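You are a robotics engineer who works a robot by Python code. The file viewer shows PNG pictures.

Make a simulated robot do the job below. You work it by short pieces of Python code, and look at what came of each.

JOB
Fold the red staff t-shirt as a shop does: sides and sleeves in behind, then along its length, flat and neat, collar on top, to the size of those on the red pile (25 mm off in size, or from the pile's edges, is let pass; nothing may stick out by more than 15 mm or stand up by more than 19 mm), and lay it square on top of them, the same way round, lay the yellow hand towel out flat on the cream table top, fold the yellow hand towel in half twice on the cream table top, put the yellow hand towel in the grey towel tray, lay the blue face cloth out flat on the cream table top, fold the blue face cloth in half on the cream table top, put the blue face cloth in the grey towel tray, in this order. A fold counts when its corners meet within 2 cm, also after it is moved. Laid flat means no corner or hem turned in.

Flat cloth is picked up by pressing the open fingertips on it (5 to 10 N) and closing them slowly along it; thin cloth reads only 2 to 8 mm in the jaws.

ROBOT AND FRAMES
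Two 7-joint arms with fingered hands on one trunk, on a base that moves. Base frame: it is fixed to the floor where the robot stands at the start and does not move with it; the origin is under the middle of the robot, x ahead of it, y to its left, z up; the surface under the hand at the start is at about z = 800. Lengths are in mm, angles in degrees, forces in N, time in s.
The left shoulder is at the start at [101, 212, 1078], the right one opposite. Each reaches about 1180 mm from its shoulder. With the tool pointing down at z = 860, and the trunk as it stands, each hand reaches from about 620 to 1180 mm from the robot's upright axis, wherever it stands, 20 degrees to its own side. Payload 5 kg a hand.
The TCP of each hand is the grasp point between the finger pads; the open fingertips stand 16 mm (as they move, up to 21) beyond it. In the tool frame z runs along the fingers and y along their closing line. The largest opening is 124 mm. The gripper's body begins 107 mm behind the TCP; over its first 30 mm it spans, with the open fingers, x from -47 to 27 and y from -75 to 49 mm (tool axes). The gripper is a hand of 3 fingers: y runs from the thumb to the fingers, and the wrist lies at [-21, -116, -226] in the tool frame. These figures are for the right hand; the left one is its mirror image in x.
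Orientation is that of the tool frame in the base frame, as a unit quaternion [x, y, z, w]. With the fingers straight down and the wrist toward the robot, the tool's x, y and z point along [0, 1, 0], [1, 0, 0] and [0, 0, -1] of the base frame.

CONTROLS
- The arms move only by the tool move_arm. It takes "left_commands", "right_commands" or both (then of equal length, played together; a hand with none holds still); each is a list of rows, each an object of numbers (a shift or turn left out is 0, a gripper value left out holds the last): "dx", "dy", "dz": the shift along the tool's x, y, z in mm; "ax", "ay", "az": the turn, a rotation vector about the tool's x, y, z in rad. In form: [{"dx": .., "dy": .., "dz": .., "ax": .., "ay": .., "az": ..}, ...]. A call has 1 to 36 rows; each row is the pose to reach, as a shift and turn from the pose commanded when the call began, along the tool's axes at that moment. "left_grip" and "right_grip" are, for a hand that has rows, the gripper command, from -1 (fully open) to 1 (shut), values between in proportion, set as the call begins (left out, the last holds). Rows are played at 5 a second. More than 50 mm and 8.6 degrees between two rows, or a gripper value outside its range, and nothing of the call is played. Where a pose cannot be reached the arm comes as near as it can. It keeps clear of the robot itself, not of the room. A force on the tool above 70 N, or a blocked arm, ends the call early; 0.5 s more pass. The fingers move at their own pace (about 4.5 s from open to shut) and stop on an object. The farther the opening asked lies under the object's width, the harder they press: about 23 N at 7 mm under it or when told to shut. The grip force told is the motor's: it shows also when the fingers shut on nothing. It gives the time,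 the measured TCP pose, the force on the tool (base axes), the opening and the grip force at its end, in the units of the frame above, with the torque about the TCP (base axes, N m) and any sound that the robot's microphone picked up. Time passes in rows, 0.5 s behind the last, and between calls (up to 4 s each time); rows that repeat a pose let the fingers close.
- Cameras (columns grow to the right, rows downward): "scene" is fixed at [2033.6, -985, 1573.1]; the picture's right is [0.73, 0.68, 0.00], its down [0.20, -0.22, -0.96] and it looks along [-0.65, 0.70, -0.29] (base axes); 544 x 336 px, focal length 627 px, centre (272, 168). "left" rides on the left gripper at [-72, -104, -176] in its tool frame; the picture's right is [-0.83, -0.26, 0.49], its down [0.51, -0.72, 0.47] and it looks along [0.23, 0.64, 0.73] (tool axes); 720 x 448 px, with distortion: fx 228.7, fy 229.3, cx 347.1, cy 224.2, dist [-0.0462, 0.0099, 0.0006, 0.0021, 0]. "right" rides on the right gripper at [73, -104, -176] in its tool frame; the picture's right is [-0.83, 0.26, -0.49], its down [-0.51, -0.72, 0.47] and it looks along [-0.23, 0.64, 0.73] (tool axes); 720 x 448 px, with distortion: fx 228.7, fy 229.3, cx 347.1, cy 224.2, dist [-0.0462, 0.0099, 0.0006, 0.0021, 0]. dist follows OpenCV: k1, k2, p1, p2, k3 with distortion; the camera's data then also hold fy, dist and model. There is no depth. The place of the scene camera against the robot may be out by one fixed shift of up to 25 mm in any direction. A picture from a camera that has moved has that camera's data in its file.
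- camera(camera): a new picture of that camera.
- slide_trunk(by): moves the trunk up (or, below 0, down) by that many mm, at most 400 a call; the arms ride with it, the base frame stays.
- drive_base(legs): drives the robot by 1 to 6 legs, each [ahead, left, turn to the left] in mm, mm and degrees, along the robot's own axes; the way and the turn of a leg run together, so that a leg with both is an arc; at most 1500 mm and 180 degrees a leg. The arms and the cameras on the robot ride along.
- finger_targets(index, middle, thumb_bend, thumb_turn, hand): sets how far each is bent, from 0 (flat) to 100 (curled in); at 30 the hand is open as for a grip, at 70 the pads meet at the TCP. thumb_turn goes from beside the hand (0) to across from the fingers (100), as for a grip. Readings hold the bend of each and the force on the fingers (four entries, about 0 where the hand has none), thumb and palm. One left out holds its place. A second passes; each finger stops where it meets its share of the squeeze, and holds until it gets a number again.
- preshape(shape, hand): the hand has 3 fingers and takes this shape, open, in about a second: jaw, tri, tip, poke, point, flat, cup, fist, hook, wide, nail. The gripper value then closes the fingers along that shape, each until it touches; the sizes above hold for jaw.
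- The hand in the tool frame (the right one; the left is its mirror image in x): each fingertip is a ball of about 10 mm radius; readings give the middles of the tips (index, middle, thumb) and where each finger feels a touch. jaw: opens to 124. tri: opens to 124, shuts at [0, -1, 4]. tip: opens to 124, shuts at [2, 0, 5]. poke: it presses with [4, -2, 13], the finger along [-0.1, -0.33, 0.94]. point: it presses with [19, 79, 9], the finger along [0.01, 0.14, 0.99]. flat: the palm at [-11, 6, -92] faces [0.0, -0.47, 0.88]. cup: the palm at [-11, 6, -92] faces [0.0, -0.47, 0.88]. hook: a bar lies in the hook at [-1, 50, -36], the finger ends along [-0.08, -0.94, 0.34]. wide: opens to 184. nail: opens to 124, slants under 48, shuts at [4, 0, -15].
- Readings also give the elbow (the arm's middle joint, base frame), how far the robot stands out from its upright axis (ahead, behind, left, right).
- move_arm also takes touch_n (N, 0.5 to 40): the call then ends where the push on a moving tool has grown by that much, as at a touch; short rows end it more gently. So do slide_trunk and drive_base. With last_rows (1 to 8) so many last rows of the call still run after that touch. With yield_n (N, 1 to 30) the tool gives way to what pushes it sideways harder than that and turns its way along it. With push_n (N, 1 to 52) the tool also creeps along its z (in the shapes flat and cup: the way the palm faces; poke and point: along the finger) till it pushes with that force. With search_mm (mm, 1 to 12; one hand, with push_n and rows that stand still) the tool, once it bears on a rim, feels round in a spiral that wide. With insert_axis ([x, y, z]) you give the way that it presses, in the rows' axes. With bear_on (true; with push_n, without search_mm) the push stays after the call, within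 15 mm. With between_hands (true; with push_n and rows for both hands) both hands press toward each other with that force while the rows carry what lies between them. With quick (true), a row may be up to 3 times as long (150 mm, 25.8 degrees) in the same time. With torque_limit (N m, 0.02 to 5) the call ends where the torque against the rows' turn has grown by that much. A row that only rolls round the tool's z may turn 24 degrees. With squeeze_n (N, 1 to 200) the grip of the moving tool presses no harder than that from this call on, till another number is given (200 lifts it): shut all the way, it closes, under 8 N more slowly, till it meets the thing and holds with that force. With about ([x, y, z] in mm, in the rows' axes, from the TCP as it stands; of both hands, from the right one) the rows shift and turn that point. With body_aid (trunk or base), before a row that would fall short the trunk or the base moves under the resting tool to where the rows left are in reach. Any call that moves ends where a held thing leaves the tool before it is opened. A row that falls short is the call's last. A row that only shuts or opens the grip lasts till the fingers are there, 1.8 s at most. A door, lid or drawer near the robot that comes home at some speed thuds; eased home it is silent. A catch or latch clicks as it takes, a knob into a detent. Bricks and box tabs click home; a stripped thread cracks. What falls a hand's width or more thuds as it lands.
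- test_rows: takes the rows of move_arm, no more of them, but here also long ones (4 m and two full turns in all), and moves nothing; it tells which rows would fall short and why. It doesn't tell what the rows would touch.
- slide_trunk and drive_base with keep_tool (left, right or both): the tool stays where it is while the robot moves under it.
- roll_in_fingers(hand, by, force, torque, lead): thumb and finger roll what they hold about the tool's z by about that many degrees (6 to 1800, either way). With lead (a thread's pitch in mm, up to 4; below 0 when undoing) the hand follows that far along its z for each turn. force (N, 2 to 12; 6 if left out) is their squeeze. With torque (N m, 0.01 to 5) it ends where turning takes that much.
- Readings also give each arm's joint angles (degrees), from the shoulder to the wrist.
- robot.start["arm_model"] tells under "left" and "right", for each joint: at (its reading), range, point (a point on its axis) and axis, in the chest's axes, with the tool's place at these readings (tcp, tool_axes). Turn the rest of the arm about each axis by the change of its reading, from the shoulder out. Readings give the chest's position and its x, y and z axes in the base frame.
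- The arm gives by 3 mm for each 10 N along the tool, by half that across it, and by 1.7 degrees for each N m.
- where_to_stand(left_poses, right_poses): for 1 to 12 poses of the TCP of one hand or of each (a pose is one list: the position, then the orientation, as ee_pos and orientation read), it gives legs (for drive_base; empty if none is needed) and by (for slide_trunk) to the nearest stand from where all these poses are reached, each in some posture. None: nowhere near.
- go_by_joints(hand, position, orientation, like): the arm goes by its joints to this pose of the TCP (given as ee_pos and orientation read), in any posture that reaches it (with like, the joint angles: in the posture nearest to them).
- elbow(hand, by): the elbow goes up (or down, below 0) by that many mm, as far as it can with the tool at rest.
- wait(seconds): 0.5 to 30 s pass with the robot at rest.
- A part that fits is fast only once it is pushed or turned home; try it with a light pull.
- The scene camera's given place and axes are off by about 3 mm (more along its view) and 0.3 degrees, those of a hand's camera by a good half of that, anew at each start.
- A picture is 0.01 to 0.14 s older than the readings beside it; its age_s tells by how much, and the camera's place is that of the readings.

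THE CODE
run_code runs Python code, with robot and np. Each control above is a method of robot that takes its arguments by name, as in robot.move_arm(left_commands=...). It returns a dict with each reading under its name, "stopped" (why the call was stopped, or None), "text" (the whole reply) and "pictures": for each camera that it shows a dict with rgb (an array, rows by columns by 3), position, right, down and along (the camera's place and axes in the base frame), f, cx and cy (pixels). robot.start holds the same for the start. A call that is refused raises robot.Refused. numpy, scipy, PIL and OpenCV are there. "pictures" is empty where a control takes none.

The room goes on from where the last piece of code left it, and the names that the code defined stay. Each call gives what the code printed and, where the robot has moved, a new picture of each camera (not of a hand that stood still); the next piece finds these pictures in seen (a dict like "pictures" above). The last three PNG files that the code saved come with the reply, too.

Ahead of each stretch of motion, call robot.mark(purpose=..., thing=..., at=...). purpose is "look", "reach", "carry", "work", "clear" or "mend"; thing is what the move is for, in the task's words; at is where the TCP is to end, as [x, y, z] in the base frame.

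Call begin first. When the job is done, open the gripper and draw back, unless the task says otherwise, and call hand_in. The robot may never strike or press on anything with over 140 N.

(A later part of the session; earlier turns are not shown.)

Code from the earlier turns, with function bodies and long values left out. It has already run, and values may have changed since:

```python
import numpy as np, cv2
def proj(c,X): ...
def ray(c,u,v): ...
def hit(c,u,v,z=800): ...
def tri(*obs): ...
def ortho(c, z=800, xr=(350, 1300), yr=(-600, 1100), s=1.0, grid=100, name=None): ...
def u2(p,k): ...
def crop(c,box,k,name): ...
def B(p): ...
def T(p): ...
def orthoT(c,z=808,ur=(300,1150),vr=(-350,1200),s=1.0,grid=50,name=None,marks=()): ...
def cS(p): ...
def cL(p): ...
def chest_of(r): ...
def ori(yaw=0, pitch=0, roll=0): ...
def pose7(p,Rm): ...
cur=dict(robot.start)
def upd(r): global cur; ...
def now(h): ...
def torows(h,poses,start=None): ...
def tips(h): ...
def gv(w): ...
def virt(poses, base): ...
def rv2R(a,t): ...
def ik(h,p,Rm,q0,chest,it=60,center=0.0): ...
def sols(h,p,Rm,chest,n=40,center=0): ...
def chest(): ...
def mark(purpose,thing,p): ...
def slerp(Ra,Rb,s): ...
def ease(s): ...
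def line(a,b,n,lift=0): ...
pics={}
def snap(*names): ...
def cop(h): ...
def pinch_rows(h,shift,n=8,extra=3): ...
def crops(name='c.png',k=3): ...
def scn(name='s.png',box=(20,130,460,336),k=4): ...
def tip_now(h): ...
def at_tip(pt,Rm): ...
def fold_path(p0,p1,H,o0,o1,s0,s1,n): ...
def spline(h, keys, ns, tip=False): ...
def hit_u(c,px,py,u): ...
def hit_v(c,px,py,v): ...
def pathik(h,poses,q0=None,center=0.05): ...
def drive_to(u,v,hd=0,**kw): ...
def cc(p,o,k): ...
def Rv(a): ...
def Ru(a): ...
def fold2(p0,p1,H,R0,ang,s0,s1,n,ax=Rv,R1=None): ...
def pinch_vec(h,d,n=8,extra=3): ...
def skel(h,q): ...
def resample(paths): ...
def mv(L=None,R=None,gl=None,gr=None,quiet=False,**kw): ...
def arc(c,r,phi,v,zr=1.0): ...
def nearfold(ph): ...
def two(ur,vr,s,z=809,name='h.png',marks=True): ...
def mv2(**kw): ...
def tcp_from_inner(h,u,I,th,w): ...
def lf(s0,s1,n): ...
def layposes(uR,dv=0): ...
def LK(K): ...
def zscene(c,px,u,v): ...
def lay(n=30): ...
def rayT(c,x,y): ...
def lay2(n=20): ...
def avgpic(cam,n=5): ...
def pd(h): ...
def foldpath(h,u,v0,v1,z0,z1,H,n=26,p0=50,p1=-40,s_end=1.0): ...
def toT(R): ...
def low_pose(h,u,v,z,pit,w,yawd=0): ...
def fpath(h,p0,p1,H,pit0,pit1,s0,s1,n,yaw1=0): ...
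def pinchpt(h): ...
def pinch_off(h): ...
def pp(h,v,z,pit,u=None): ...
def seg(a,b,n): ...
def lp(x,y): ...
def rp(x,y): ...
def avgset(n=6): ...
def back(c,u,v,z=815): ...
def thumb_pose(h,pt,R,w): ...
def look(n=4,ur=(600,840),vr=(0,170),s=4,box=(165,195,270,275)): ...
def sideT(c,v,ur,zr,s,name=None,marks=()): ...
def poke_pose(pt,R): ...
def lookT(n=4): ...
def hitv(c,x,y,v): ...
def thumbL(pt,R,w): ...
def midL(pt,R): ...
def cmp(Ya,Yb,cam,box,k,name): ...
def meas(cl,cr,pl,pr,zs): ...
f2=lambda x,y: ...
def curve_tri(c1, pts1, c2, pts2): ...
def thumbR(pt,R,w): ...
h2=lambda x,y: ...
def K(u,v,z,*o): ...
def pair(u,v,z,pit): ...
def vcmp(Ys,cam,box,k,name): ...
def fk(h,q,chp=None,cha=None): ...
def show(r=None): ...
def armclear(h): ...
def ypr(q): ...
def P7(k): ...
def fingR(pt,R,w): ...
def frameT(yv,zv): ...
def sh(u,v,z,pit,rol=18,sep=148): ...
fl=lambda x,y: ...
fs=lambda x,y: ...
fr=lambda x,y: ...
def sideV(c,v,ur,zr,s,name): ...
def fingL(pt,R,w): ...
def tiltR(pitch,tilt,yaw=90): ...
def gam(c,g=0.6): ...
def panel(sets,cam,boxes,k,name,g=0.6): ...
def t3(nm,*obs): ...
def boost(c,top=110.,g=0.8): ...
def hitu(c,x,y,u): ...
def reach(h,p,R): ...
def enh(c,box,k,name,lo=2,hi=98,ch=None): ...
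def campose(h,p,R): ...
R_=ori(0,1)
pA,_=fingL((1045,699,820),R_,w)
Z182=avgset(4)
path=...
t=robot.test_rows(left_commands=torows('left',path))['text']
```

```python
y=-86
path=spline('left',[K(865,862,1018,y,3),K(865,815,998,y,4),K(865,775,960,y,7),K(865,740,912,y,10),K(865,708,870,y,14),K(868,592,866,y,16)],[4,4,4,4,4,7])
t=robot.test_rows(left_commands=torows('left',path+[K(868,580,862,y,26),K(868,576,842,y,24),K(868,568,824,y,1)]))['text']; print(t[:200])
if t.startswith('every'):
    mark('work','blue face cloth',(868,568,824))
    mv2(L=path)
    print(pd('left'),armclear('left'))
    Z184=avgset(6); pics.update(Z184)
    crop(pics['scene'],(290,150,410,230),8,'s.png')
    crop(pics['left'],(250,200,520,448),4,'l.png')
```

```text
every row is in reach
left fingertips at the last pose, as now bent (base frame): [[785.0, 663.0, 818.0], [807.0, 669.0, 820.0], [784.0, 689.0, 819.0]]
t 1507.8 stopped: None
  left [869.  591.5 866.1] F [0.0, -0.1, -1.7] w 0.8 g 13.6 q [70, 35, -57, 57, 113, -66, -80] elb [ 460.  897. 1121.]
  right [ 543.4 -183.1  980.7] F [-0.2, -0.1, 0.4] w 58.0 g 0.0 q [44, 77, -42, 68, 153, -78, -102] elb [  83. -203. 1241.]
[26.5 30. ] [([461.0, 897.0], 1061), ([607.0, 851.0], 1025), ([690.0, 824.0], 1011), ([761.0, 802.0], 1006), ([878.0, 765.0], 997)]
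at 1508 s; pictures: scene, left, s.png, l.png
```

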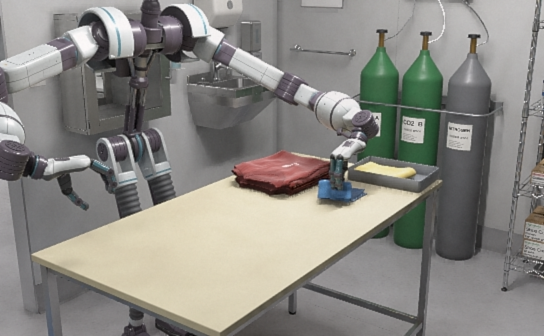

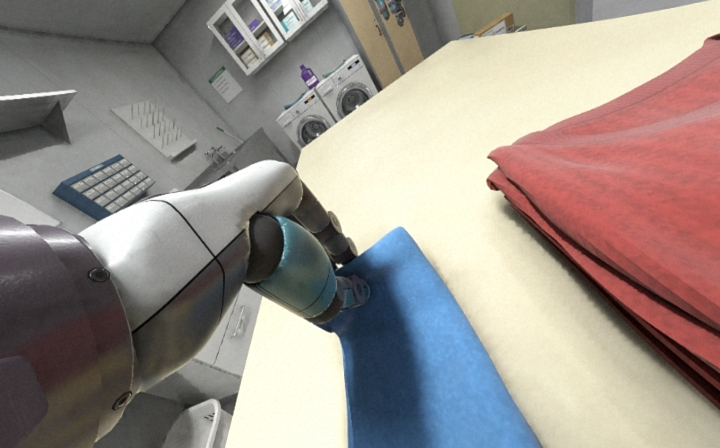

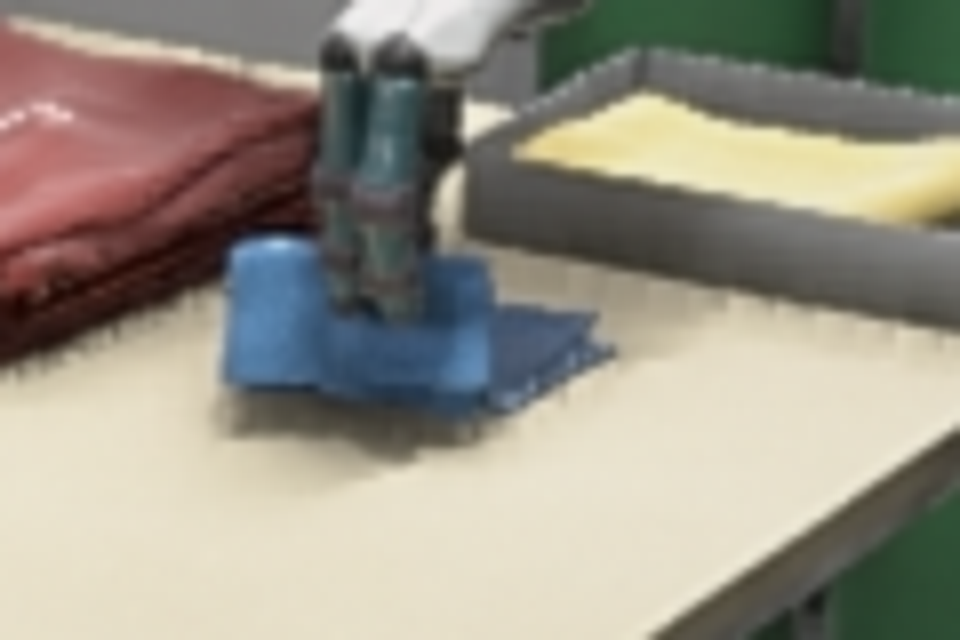

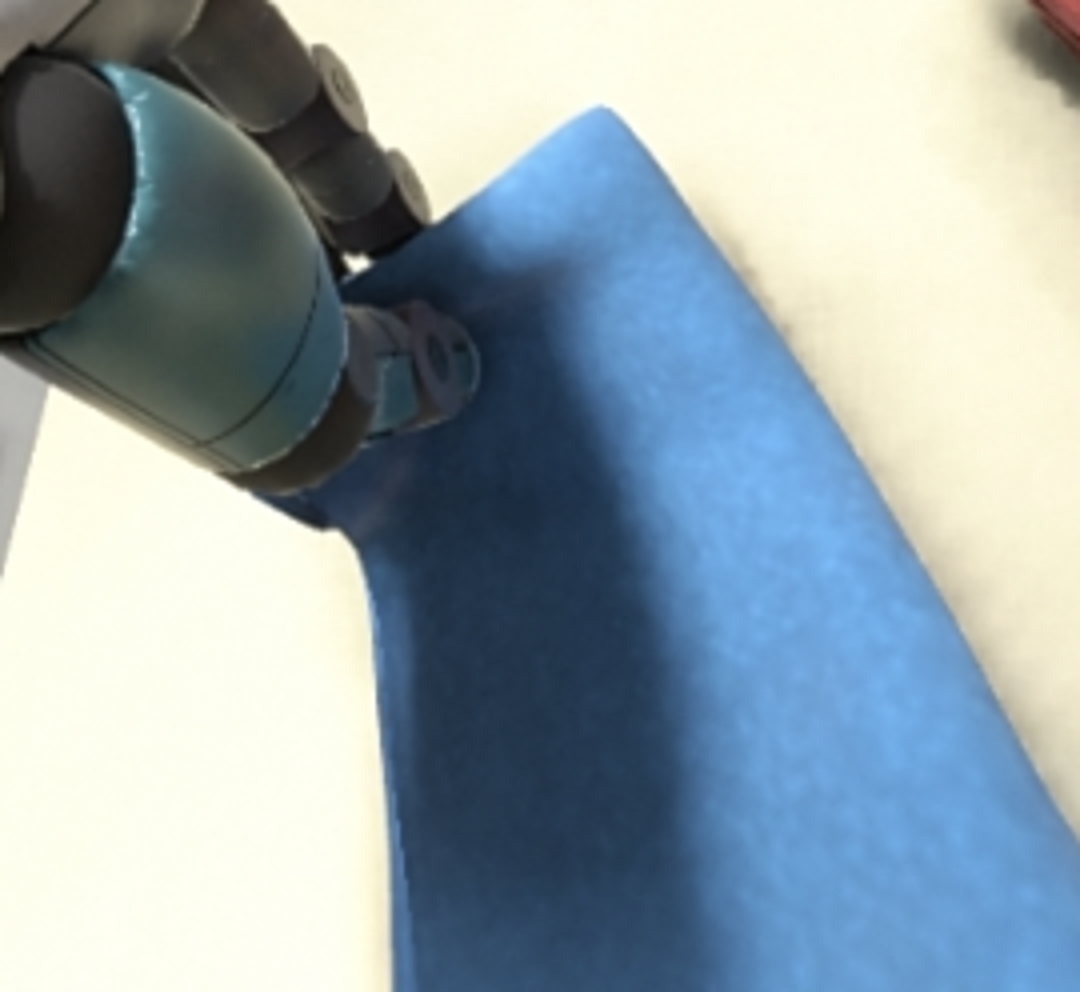

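```python
mv2(L=spline('left',[K(869,580,862,y,26),K(869,576,842,y,24),K(870,568,833,y,1)],[4,4,5]),quiet=True)
r=mv(L=seg(now('left'),np.array([870,568,818.]),4),touch_n=2.5,quiet=True)
print(tips('left').round(),armclear('left'))
mv2(L=[now('left')]*3,push_n=4,quiet=True)
mv2(L=[now('left')]*14,gl=gv(70),push_n=4)
print(tips('left').round())
path=spline('left',[K(870,568,852,y,1),K(905,630,885,y,15),K(950,690,885,y,30)],[3,4,4])
t=robot.test_rows(left_commands=torows('left',path))['text']; print(t[:200])
c=campose('left',*path[-1]); print(T(c['position']).round(),[proj(c,B(np.array(x,float))).round().tolist() for x in [(905,735,810),(785,730,815),(920,490,810)]])
mark('clear','blue face cloth',(870,568,852))
mv2(L=path[:3],quiet=True)
Z185=avgset(8); pics.update(Z185)
crop(pics['scene'],(280,165,390,230),9,'s.png')
```

```text
!! stopped in row 4 (left hand): the force on the tool changed by as much as was asked; the commanded pose now lies on the row's line, as far along as the tool got []
[[861. 560. 821.]
 [885. 563. 823.]
 [864. 585. 823.]] [([484.0, 865.0], 1076), ([624.0, 804.0], 1034), ([703.0, 769.0], 1017), ([771.0, 739.0], 1009), ([882.0, 690.0], 995)]
t 1517.0 stopped: None
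  left [869.7 567.1 822.9] F [0.3, -0.5, 4.4] w 47.7 g 0.8 q [74, 31, -66, 56, 100, -63, -70] elb [ 485.  862. 1134.]
  right [ 542.9 -183.2  981.1] F [-0.3, 0.0, 0.4] w 58.0 g 0.0 q [44, 77, -42, 67, 153, -78, -103] elb [  83. -203. 1242.]
[[864. 535. 819.]
 [887. 533. 818.]
 [867. 600. 820.]]
left hand would fall short: row 10, 11 (row 10: the arm is stretched; short by 18.0 mm and 4.0 degrees; the last pose is in reach with the trunk moved by -50.0 mm; with body_aid the robot looks for a 
[862. 926. 962.] [[445.0, 343.0], [582.0, 278.0], [414.0, 257.0]]
at 1518 s; pictures: scene, left, s.png
```

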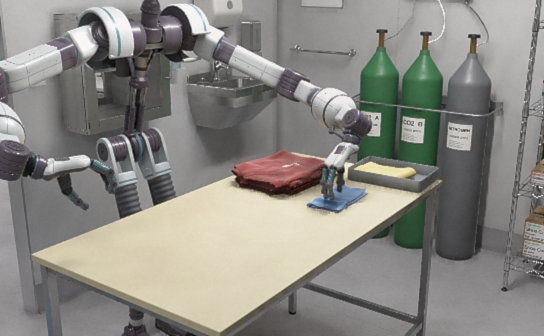

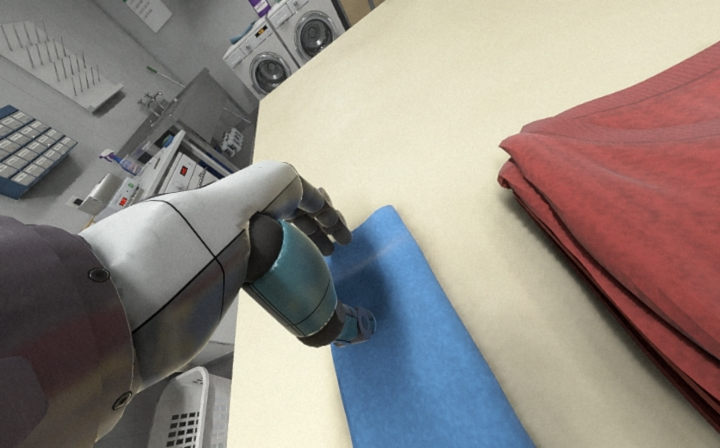

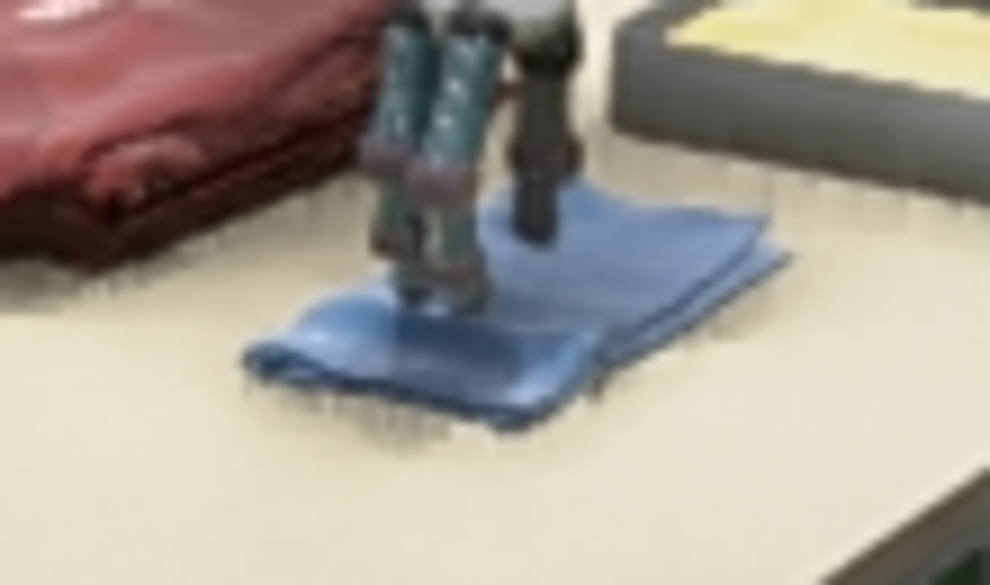

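```python
for k_ in [K(930,680,885,-86,25),K(920,690,880,-86,30),K(915,670,875,-90,32),K(925,660,875,-95,28),K(940,690,885,-80,30)]:
    c=campose('left',*k_)
    print(k_[0],T(c['position']).round(),[proj(c,B(np.array(x,float))).round().tolist() for x in [(905,745,810),(785,740,815),(920,500,810)]],reach('left',*k_)[0])
print(T(hit(pics['scene'],280+793/9,165+257/9,806)).round(),T(hit(pics['scene'],280+520/9,165+428/9,806)).round())
```

```text
[930. 680. 885.] [ 846.  844. 1001.] [[423.0, 374.0], [585.0, 309.0], [379.0, 228.0]] True
[920. 690. 880.] [836. 863. 981.] [[406.0, 366.0], [562.0, 300.0], [377.0, 234.0]] True
[915. 670. 875.] [843. 852. 970.] [[406.0, 389.0], [574.0, 307.0], [370.0, 245.0]] False
[925. 660. 875.] [869. 841. 982.] [[433.0, 390.0], [593.0, 293.0], [364.0, 243.0]] False
[940. 690. 885.] [838. 854. 986.] [[426.0, 368.0], [609.0, 315.0], [399.0, 226.0]] True
[911. 734. 806.] [918. 502. 806.]
at 1518 s; pictures: scene
```

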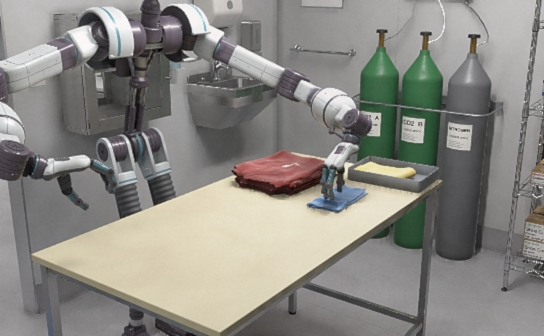

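```python
path=spline('left',[K(895,630,885,y,15),K(920,700,882,y,29)],[4,4])
t=robot.test_rows(left_commands=torows('left',path))['text']; print(t[:200])
if t.startswith('every'):
    mark('look','blue face cloth',(920,700,882))
    mv2(L=path)
    print(armclear('left'))
    Z186=avgset(12); pics.update(Z186)
    crop(pics['left'],(350,210,590,400),5,'l.png')
    crop(pics['scene'],(295,175,380,220),13,'s.png')
```

```text
every row is in reach
left fingertips at the last pose, as now bent (base frame): [[826.0, 769.0, 899.0], [848.0, 773.0, 899.0], [818.0, 847.0, 857.0]]
t 1520.4 stopped: None
  left [919.3 701.6 882.7] F [-0.2, 0.2, -1.9] w 67.8 g 0.1 q [80, 24, -49, 10, 122, -89, -108] elb [ 523.  807. 1175.]
  right [ 543.5 -182.5  981.5] F [-0.6, 0.1, 0.3] w 58.0 g 0.1 q [44, 77, -42, 67, 153, -78, -103] elb [  83. -203. 1242.]
[([522.0, 808.0], 1114), ([663.0, 845.0], 1049), ([744.0, 866.0], 1019), ([812.0, 884.0], 1001), ([925.0, 914.0], 968)]
at 1520 s; pictures: scene, left, l.png, s.png
```

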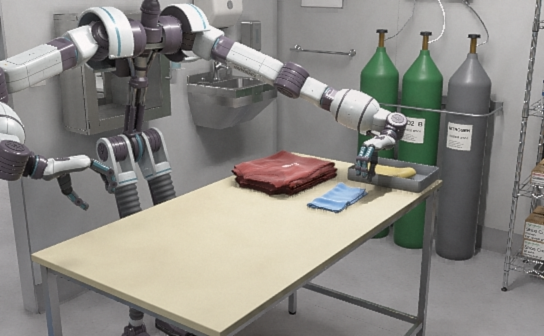

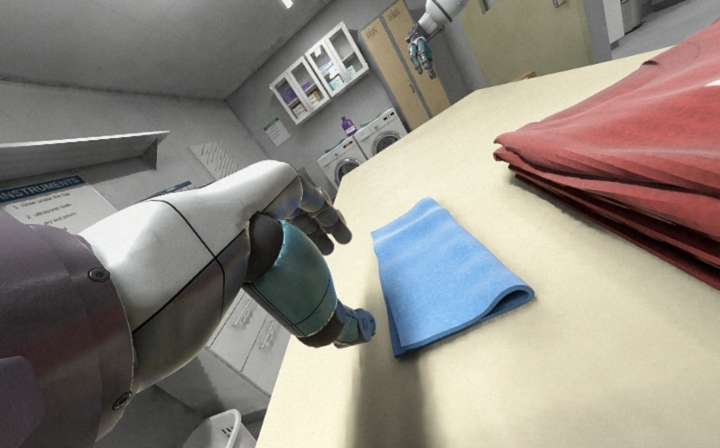

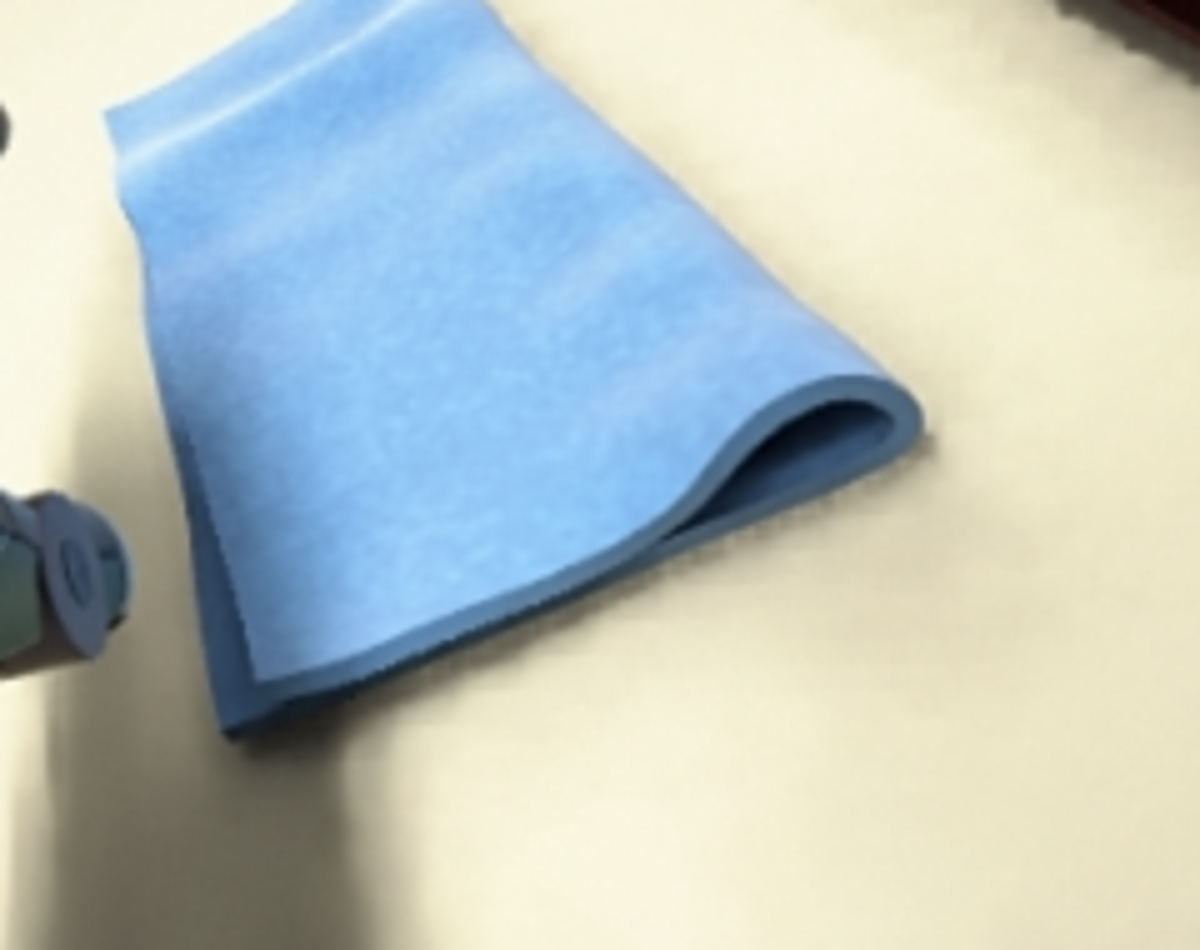

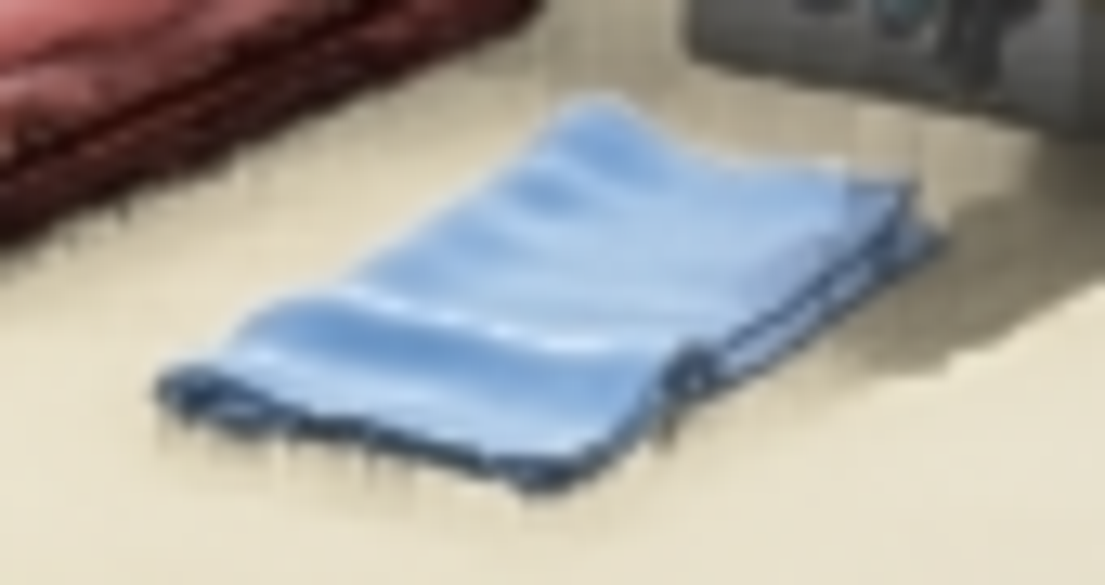

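```python
a,_=tri((pics['left'],401,346.4),(pics['scene'],365.6,189.0)); b,_2=tri((pics['left'],394.4,356),(pics['scene'],368.1,193.2))
print(T(a).round(1),T(b).round(1),_,_2,np.linalg.norm(a-b).round(1))
for z in(808,): print(T(hit(pics['left'],394.4,356,z)).round(1))
for z in(813,818,823): print(z,T(hit(pics['left'],401,346.4,z)).round(1))
orthoT(pics['left'],z=813,ur=(760,960),vr=(470,780),s=3.5,name='o.png',grid=20)
```

```text
[899.7 741.6 819. ] [912.3 738.6 806.2] [np.float64(3.1), np.float64(3.1)] [np.float64(3.3), np.float64(3.3)] 18.2
[914.5 741.3 808. ]
813 [905.  738.3 813. ]
818 [902.9 742.1 818. ]
823 [900.9 746.  823. ]
at 1520 s; pictures: o.png
```

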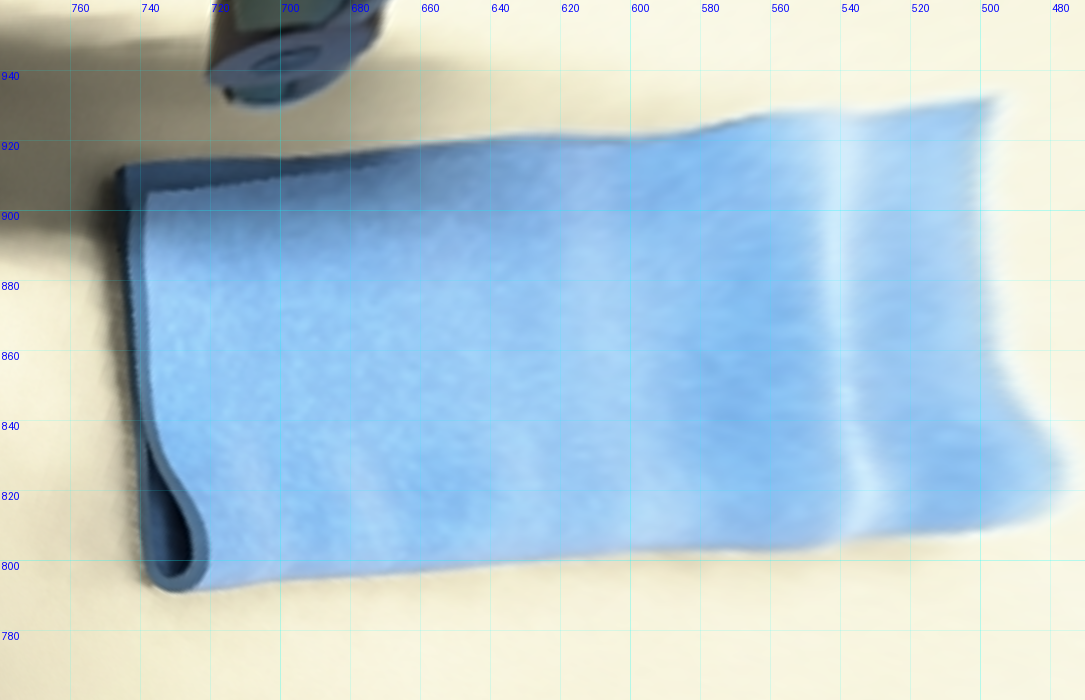

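```python
R_=ori(3,0)
pF=np.array([853.0,712,817.5])
path=spline('left',[K(880,705,895,-45,13),(pF+[0,0,50],ori(-2,1)),(pF+[0,0,26],R_)],[6,6,3])
t=robot.test_rows(left_commands=torows('left',path+[(pF,R_)]))['text']; print(t[:200])
if t.startswith('every'):
    mark('reach','blue face cloth',pF)
    mv2(L=path,gl=-1)
    tp=tips('left'); print(armclear('left'),tp.round(1))
    Z187=avgset(6); pics.update(Z187)
    orthoT(pics['left'],z=811,ur=(750,960),vr=(600,800),s=4.5,name='o.png',grid=20,marks=[tuple(x[:2]) for x in tp])
```

```text
every row is in reach
left fingertips at the last pose, as now bent (base frame): [[804.0, 813.0, 812.0], [800.0, 836.0, 812.0], [713.0, 805.0, 812.0]]
t 1524.0 stopped: None
  left [854.1 711.6 842.9] F [0.3, -0.3, -1.2] w 118.0 g 0.0 q [63, 48, -61, 90, 34, -60, 53] elb [ 386.  993. 1124.]
  right [ 543.5 -183.   981. ] F [-0.4, -0.1, 0.3] w 58.0 g 0.1 q [44, 77, -42, 67, 153, -78, -103] elb [  83. -203. 1242.]
[([387.0, 993.0], 1064), ([509.0, 900.0], 1033), ([579.0, 847.0], 1021), ([639.0, 802.0], 1019), ([737.0, 727.0], 1013)] [[920.1 706.1 837.6]
 [925.1 729.3 838.8]
 [781.8 708.4 840.9]]
at 1525 s; pictures: scene, left, o.png
```

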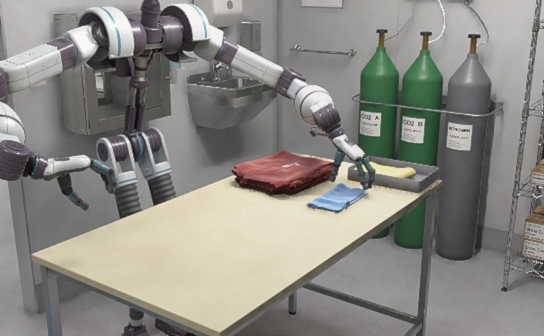

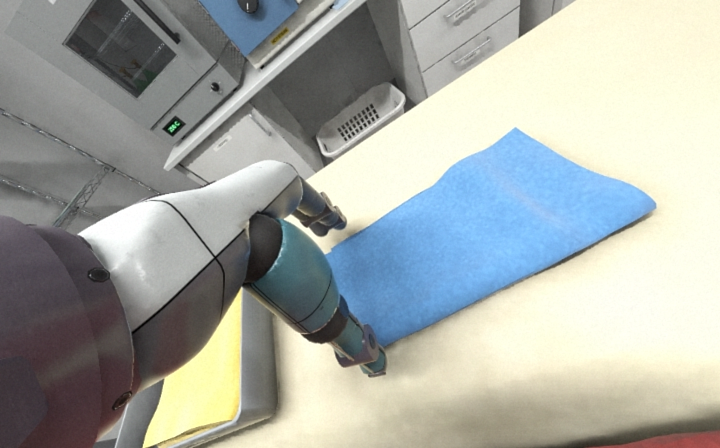

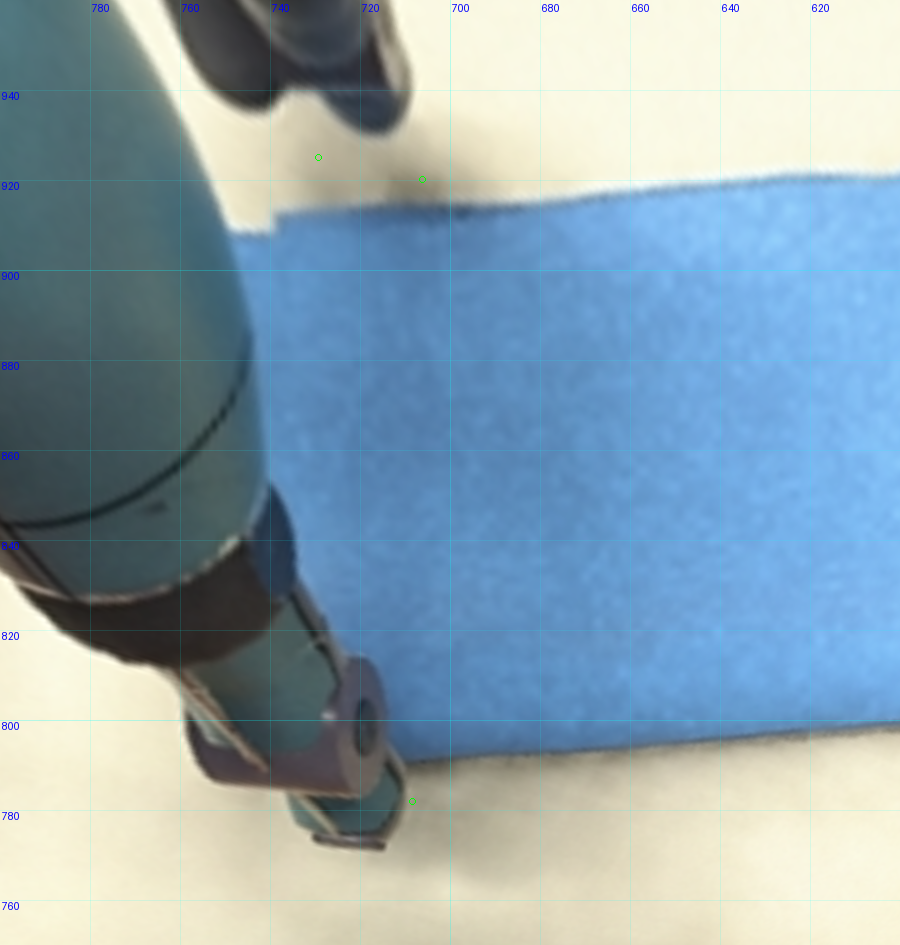

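```python
print(cur['left_bend'])
r=upd(robot.finger_targets(index=25,middle=28,thumb_bend=26,hand='left'))
print(cur['left_bend'],tips('left').round(1))
```

```text
[32.0, 30.0, 33.0, 97.0]
[30.0, 28.0, 29.0, 97.0] [[925.4 705.9 839. ]
 [929.1 731.2 839.4]
 [778.4 707.6 841.9]]
at 1528 s; pictures: scene, left
```

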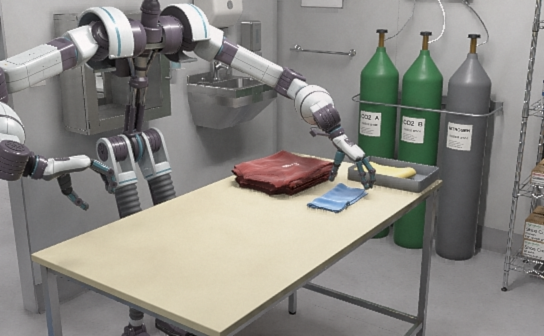

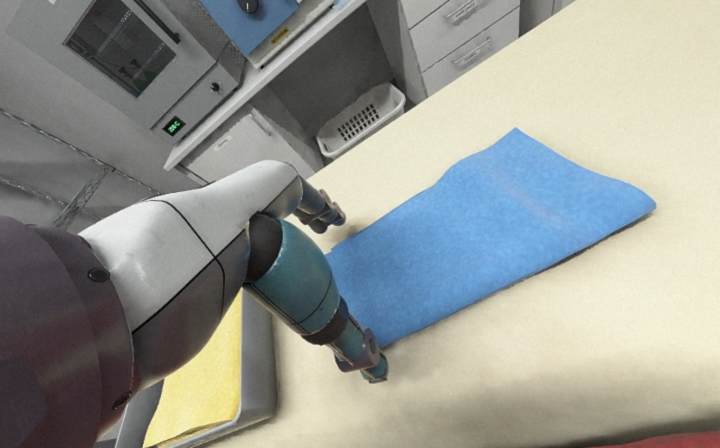

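```python
r=mv(L=seg(now('left'),np.array([854,711.6,812.]),8),touch_n=1.5,quiet=True)
print(now('left')[0].round(1),tips('left').round(1))
mark('work','blue face cloth',now('left')[0])
mv2(L=[now('left')]*5,gl=gv(112))
tp=tips('left'); print(tp.round(1))
Z188=avgset(6); pics.update(Z188)
orthoT(pics['left'],z=811,ur=(750,960),vr=(600,800),s=4.5,name='o.png',grid=20,marks=[tuple(x[:2]) for x in tp])
crop(pics['scene'],(295,175,380,220),13,'s.png')
```

```text
!! stopped in row 8 (left hand): the force on the tool changed by as much as was asked; the commanded pose now lies on the row's line, as far along as the tool got []
[854.6 711.2 817.1] [[925.9 705.5 813.6]
 [930.8 731.  812.8]
 [779.  707.1 815.8]]
t 1532.0 stopped: None
  left [854.3 711.1 817.6] F [-0.6, -0.2, 1.4] w 106.8 g 0.4 q [62, 48, -62, 88, 32, -57, 54] elb [ 386.  988. 1116.]
  right [ 543.2 -182.9  980.9] F [-0.4, -0.2, 0.4] w 58.0 g 0.0 q [44, 77, -42, 68, 153, -78, -103] elb [  83. -203. 1242.]
  >> left_touch: [-, [9.9, 64.9, 15.6], -]
[[918.  706.1 813. ]
 [916.7 728.4 813.5]
 [793.  708.  813.4]]
at 1532 s; pictures: scene, left, o.png, s.png
```

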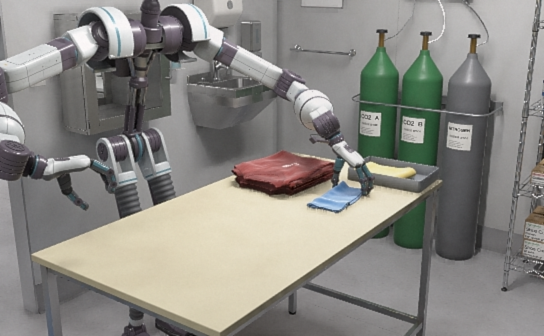

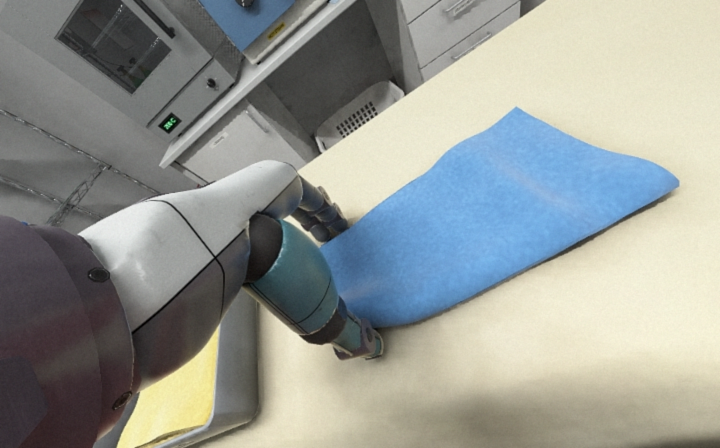

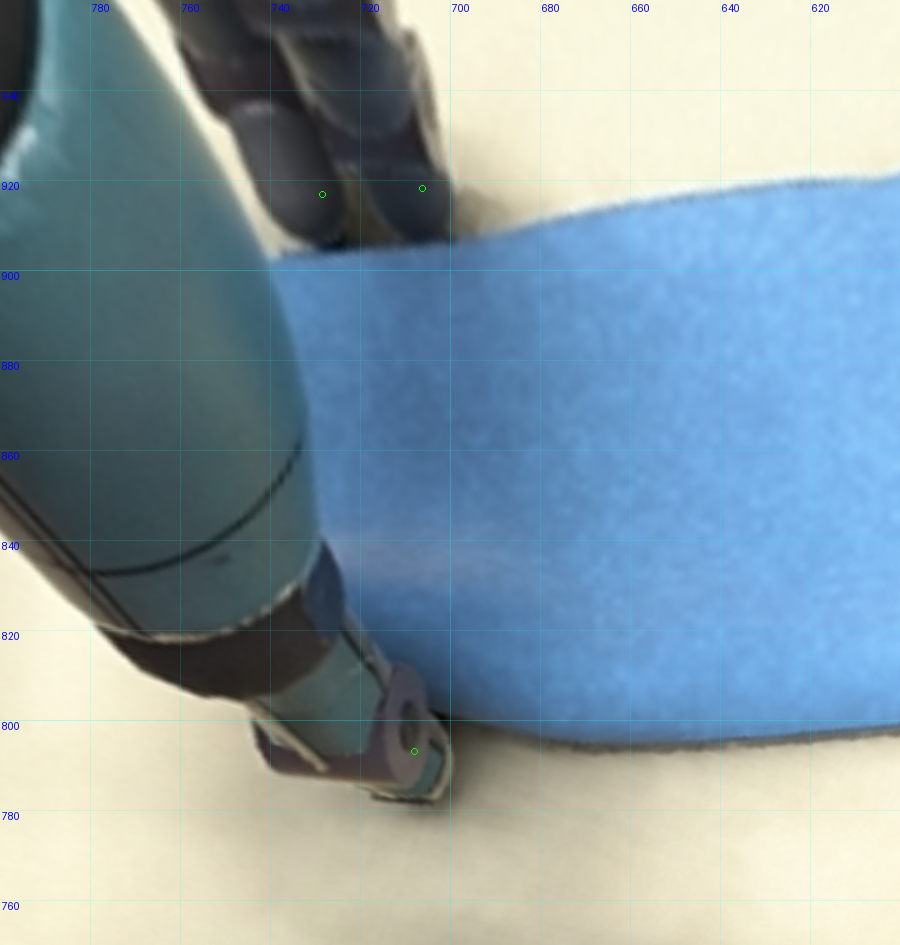

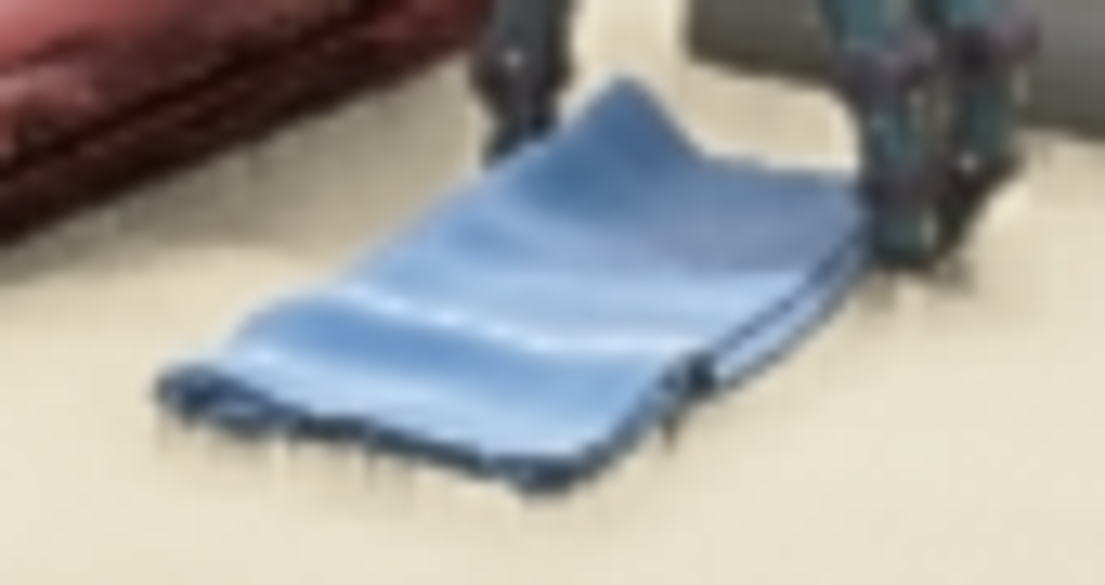

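```python
mark('clear','blue face cloth',(915,690,885))
mv2(L=[now('left')]*2+spline('left',[K(854,711,856,3,0)],[4]),gl=-1,quiet=True)
path=spline('left',[K(880,700,892,-42,13),K(912,690,884,y,26)],[6,6])
t=robot.test_rows(left_commands=torows('left',path))['text']; print(t[:200])
if t.startswith('every'):
    mv2(L=path,gl=gv(58))
    Z189=avgset(12); pics.update(Z189)
    crop(pics['left'],(350,210,600,410),5,'l.png')
    crop(pics['scene'],(295,175,380,220),13,'s.png')
    orthoT(pics['left'],z=813,ur=(760,960),vr=(470,780),s=3.5,name='o.png',grid=20)
```

```text
every row is in reach
left fingertips at the last pose, as now bent (base frame): [[823.0, 734.0, 909.0], [847.0, 736.0, 910.0], [805.0, 861.0, 850.0]]
t 1541.8 stopped: None
  left [911.3 688.9 882.8] F [0.0, 0.4, -2.1] w 58.1 g 0.0 q [75, 30, -50, 29, 122, -82, -99] elb [ 492.  858. 1146.]
  right [ 543.8 -183.2  980.4] F [-0.7, -0.3, 0.7] w 58.0 g 0.1 q [44, 77, -42, 67, 153, -78, -103] elb [  83. -203. 1241.]
at 1542 s; pictures: scene, left, l.png, s.png, o.png
```

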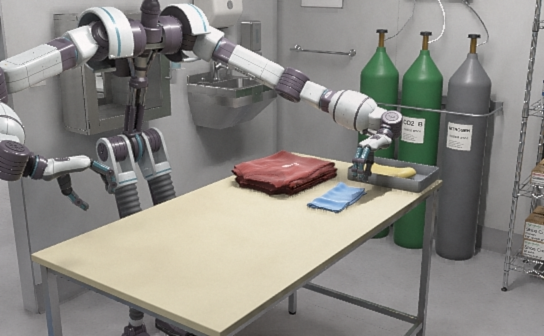

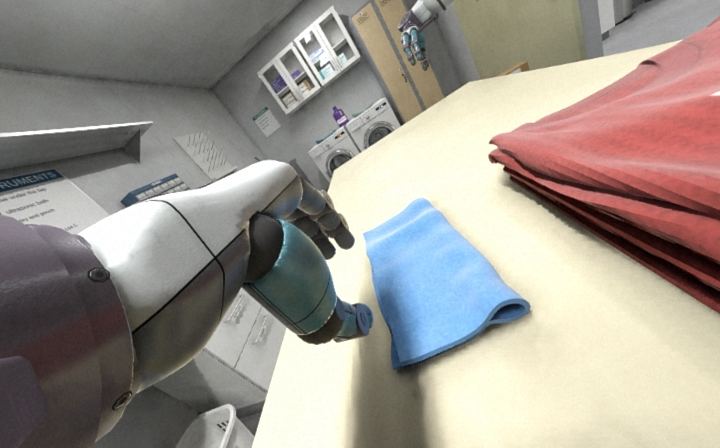

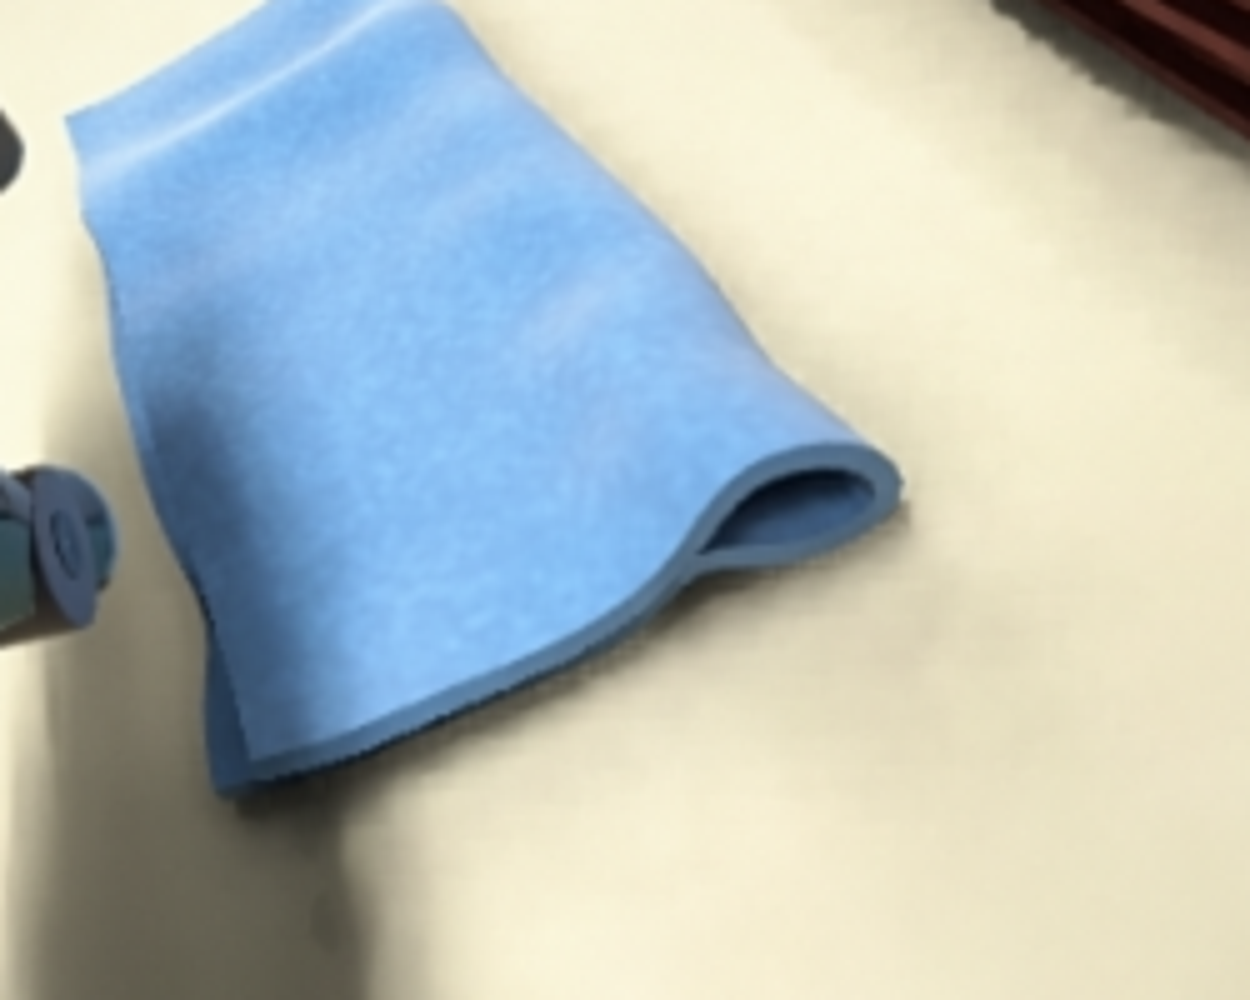

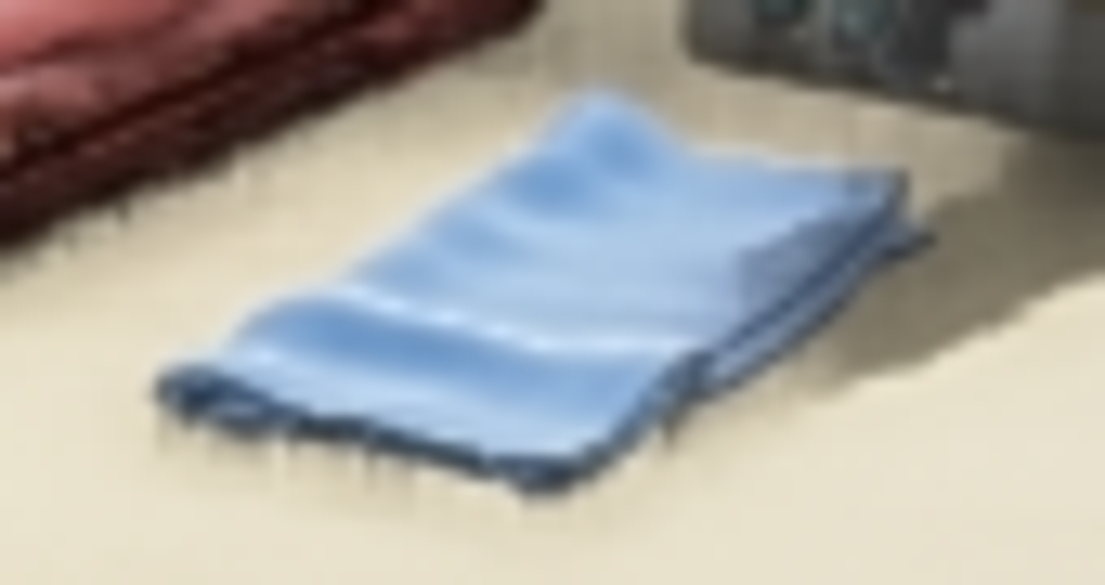

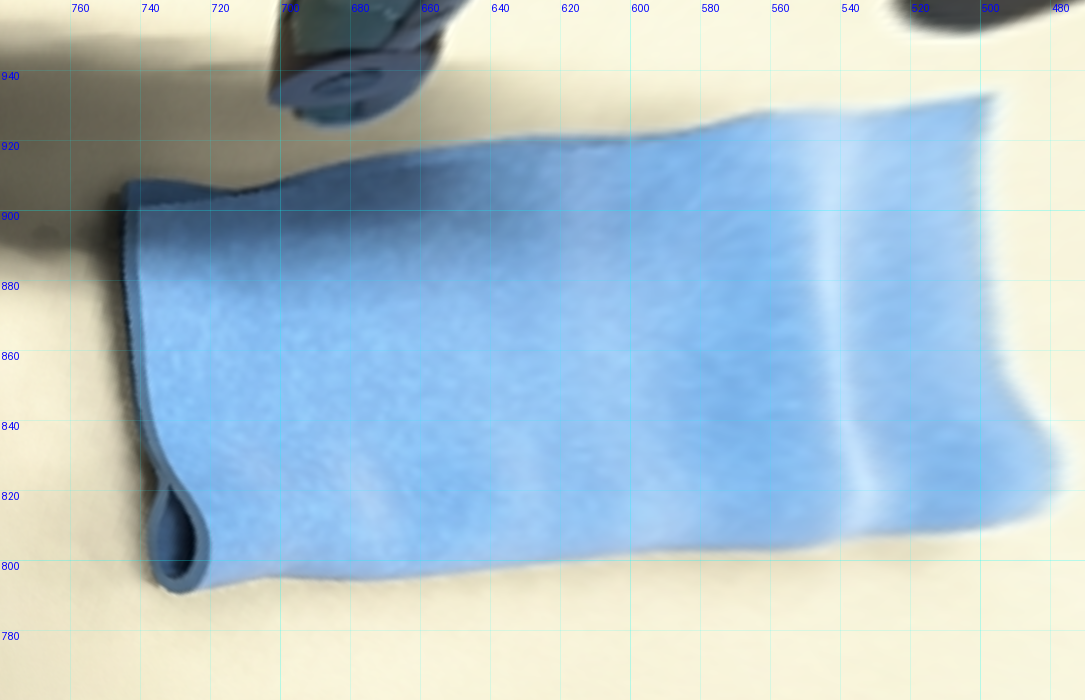

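```python
b=T(hit(pics['left'],393.2,368.8,808)); print('low',b.round(1),proj(pics['scene'],B(b)).round(2))
for z in(813,816,819,822,825):
    a=T(hit(pics['left'],400,362,z)); print(z,a.round(1),np.linalg.norm(a-b).round(1),(proj(pics['scene'],B(a))-proj(pics['scene'],B(b))).round(2))
Z189=avgset(30); pics.update(Z189)
crop(pics['scene'],(350,182,374,202),40,'s.png'); crop(pics['left'],(380,330,440,380),16,'l.png')
```

```text
low [910.  741.5 808. ] [368.84 192.37]
813 [900.8 740.7 813. ] 10.5 [-2.27 -1.71]
816 [899.6 742.6 816. ] 13.1 [-2.29 -2.68]
819 [898.4 744.5 819. ] 16.2 [-2.3  -3.65]
822 [897.3 746.4 822. ] 19.6 [-2.32 -4.61]
825 [896.1 748.2 825. ] 23.0 [-2.33 -5.58]
at 1542 s; pictures: s.png, l.png
```

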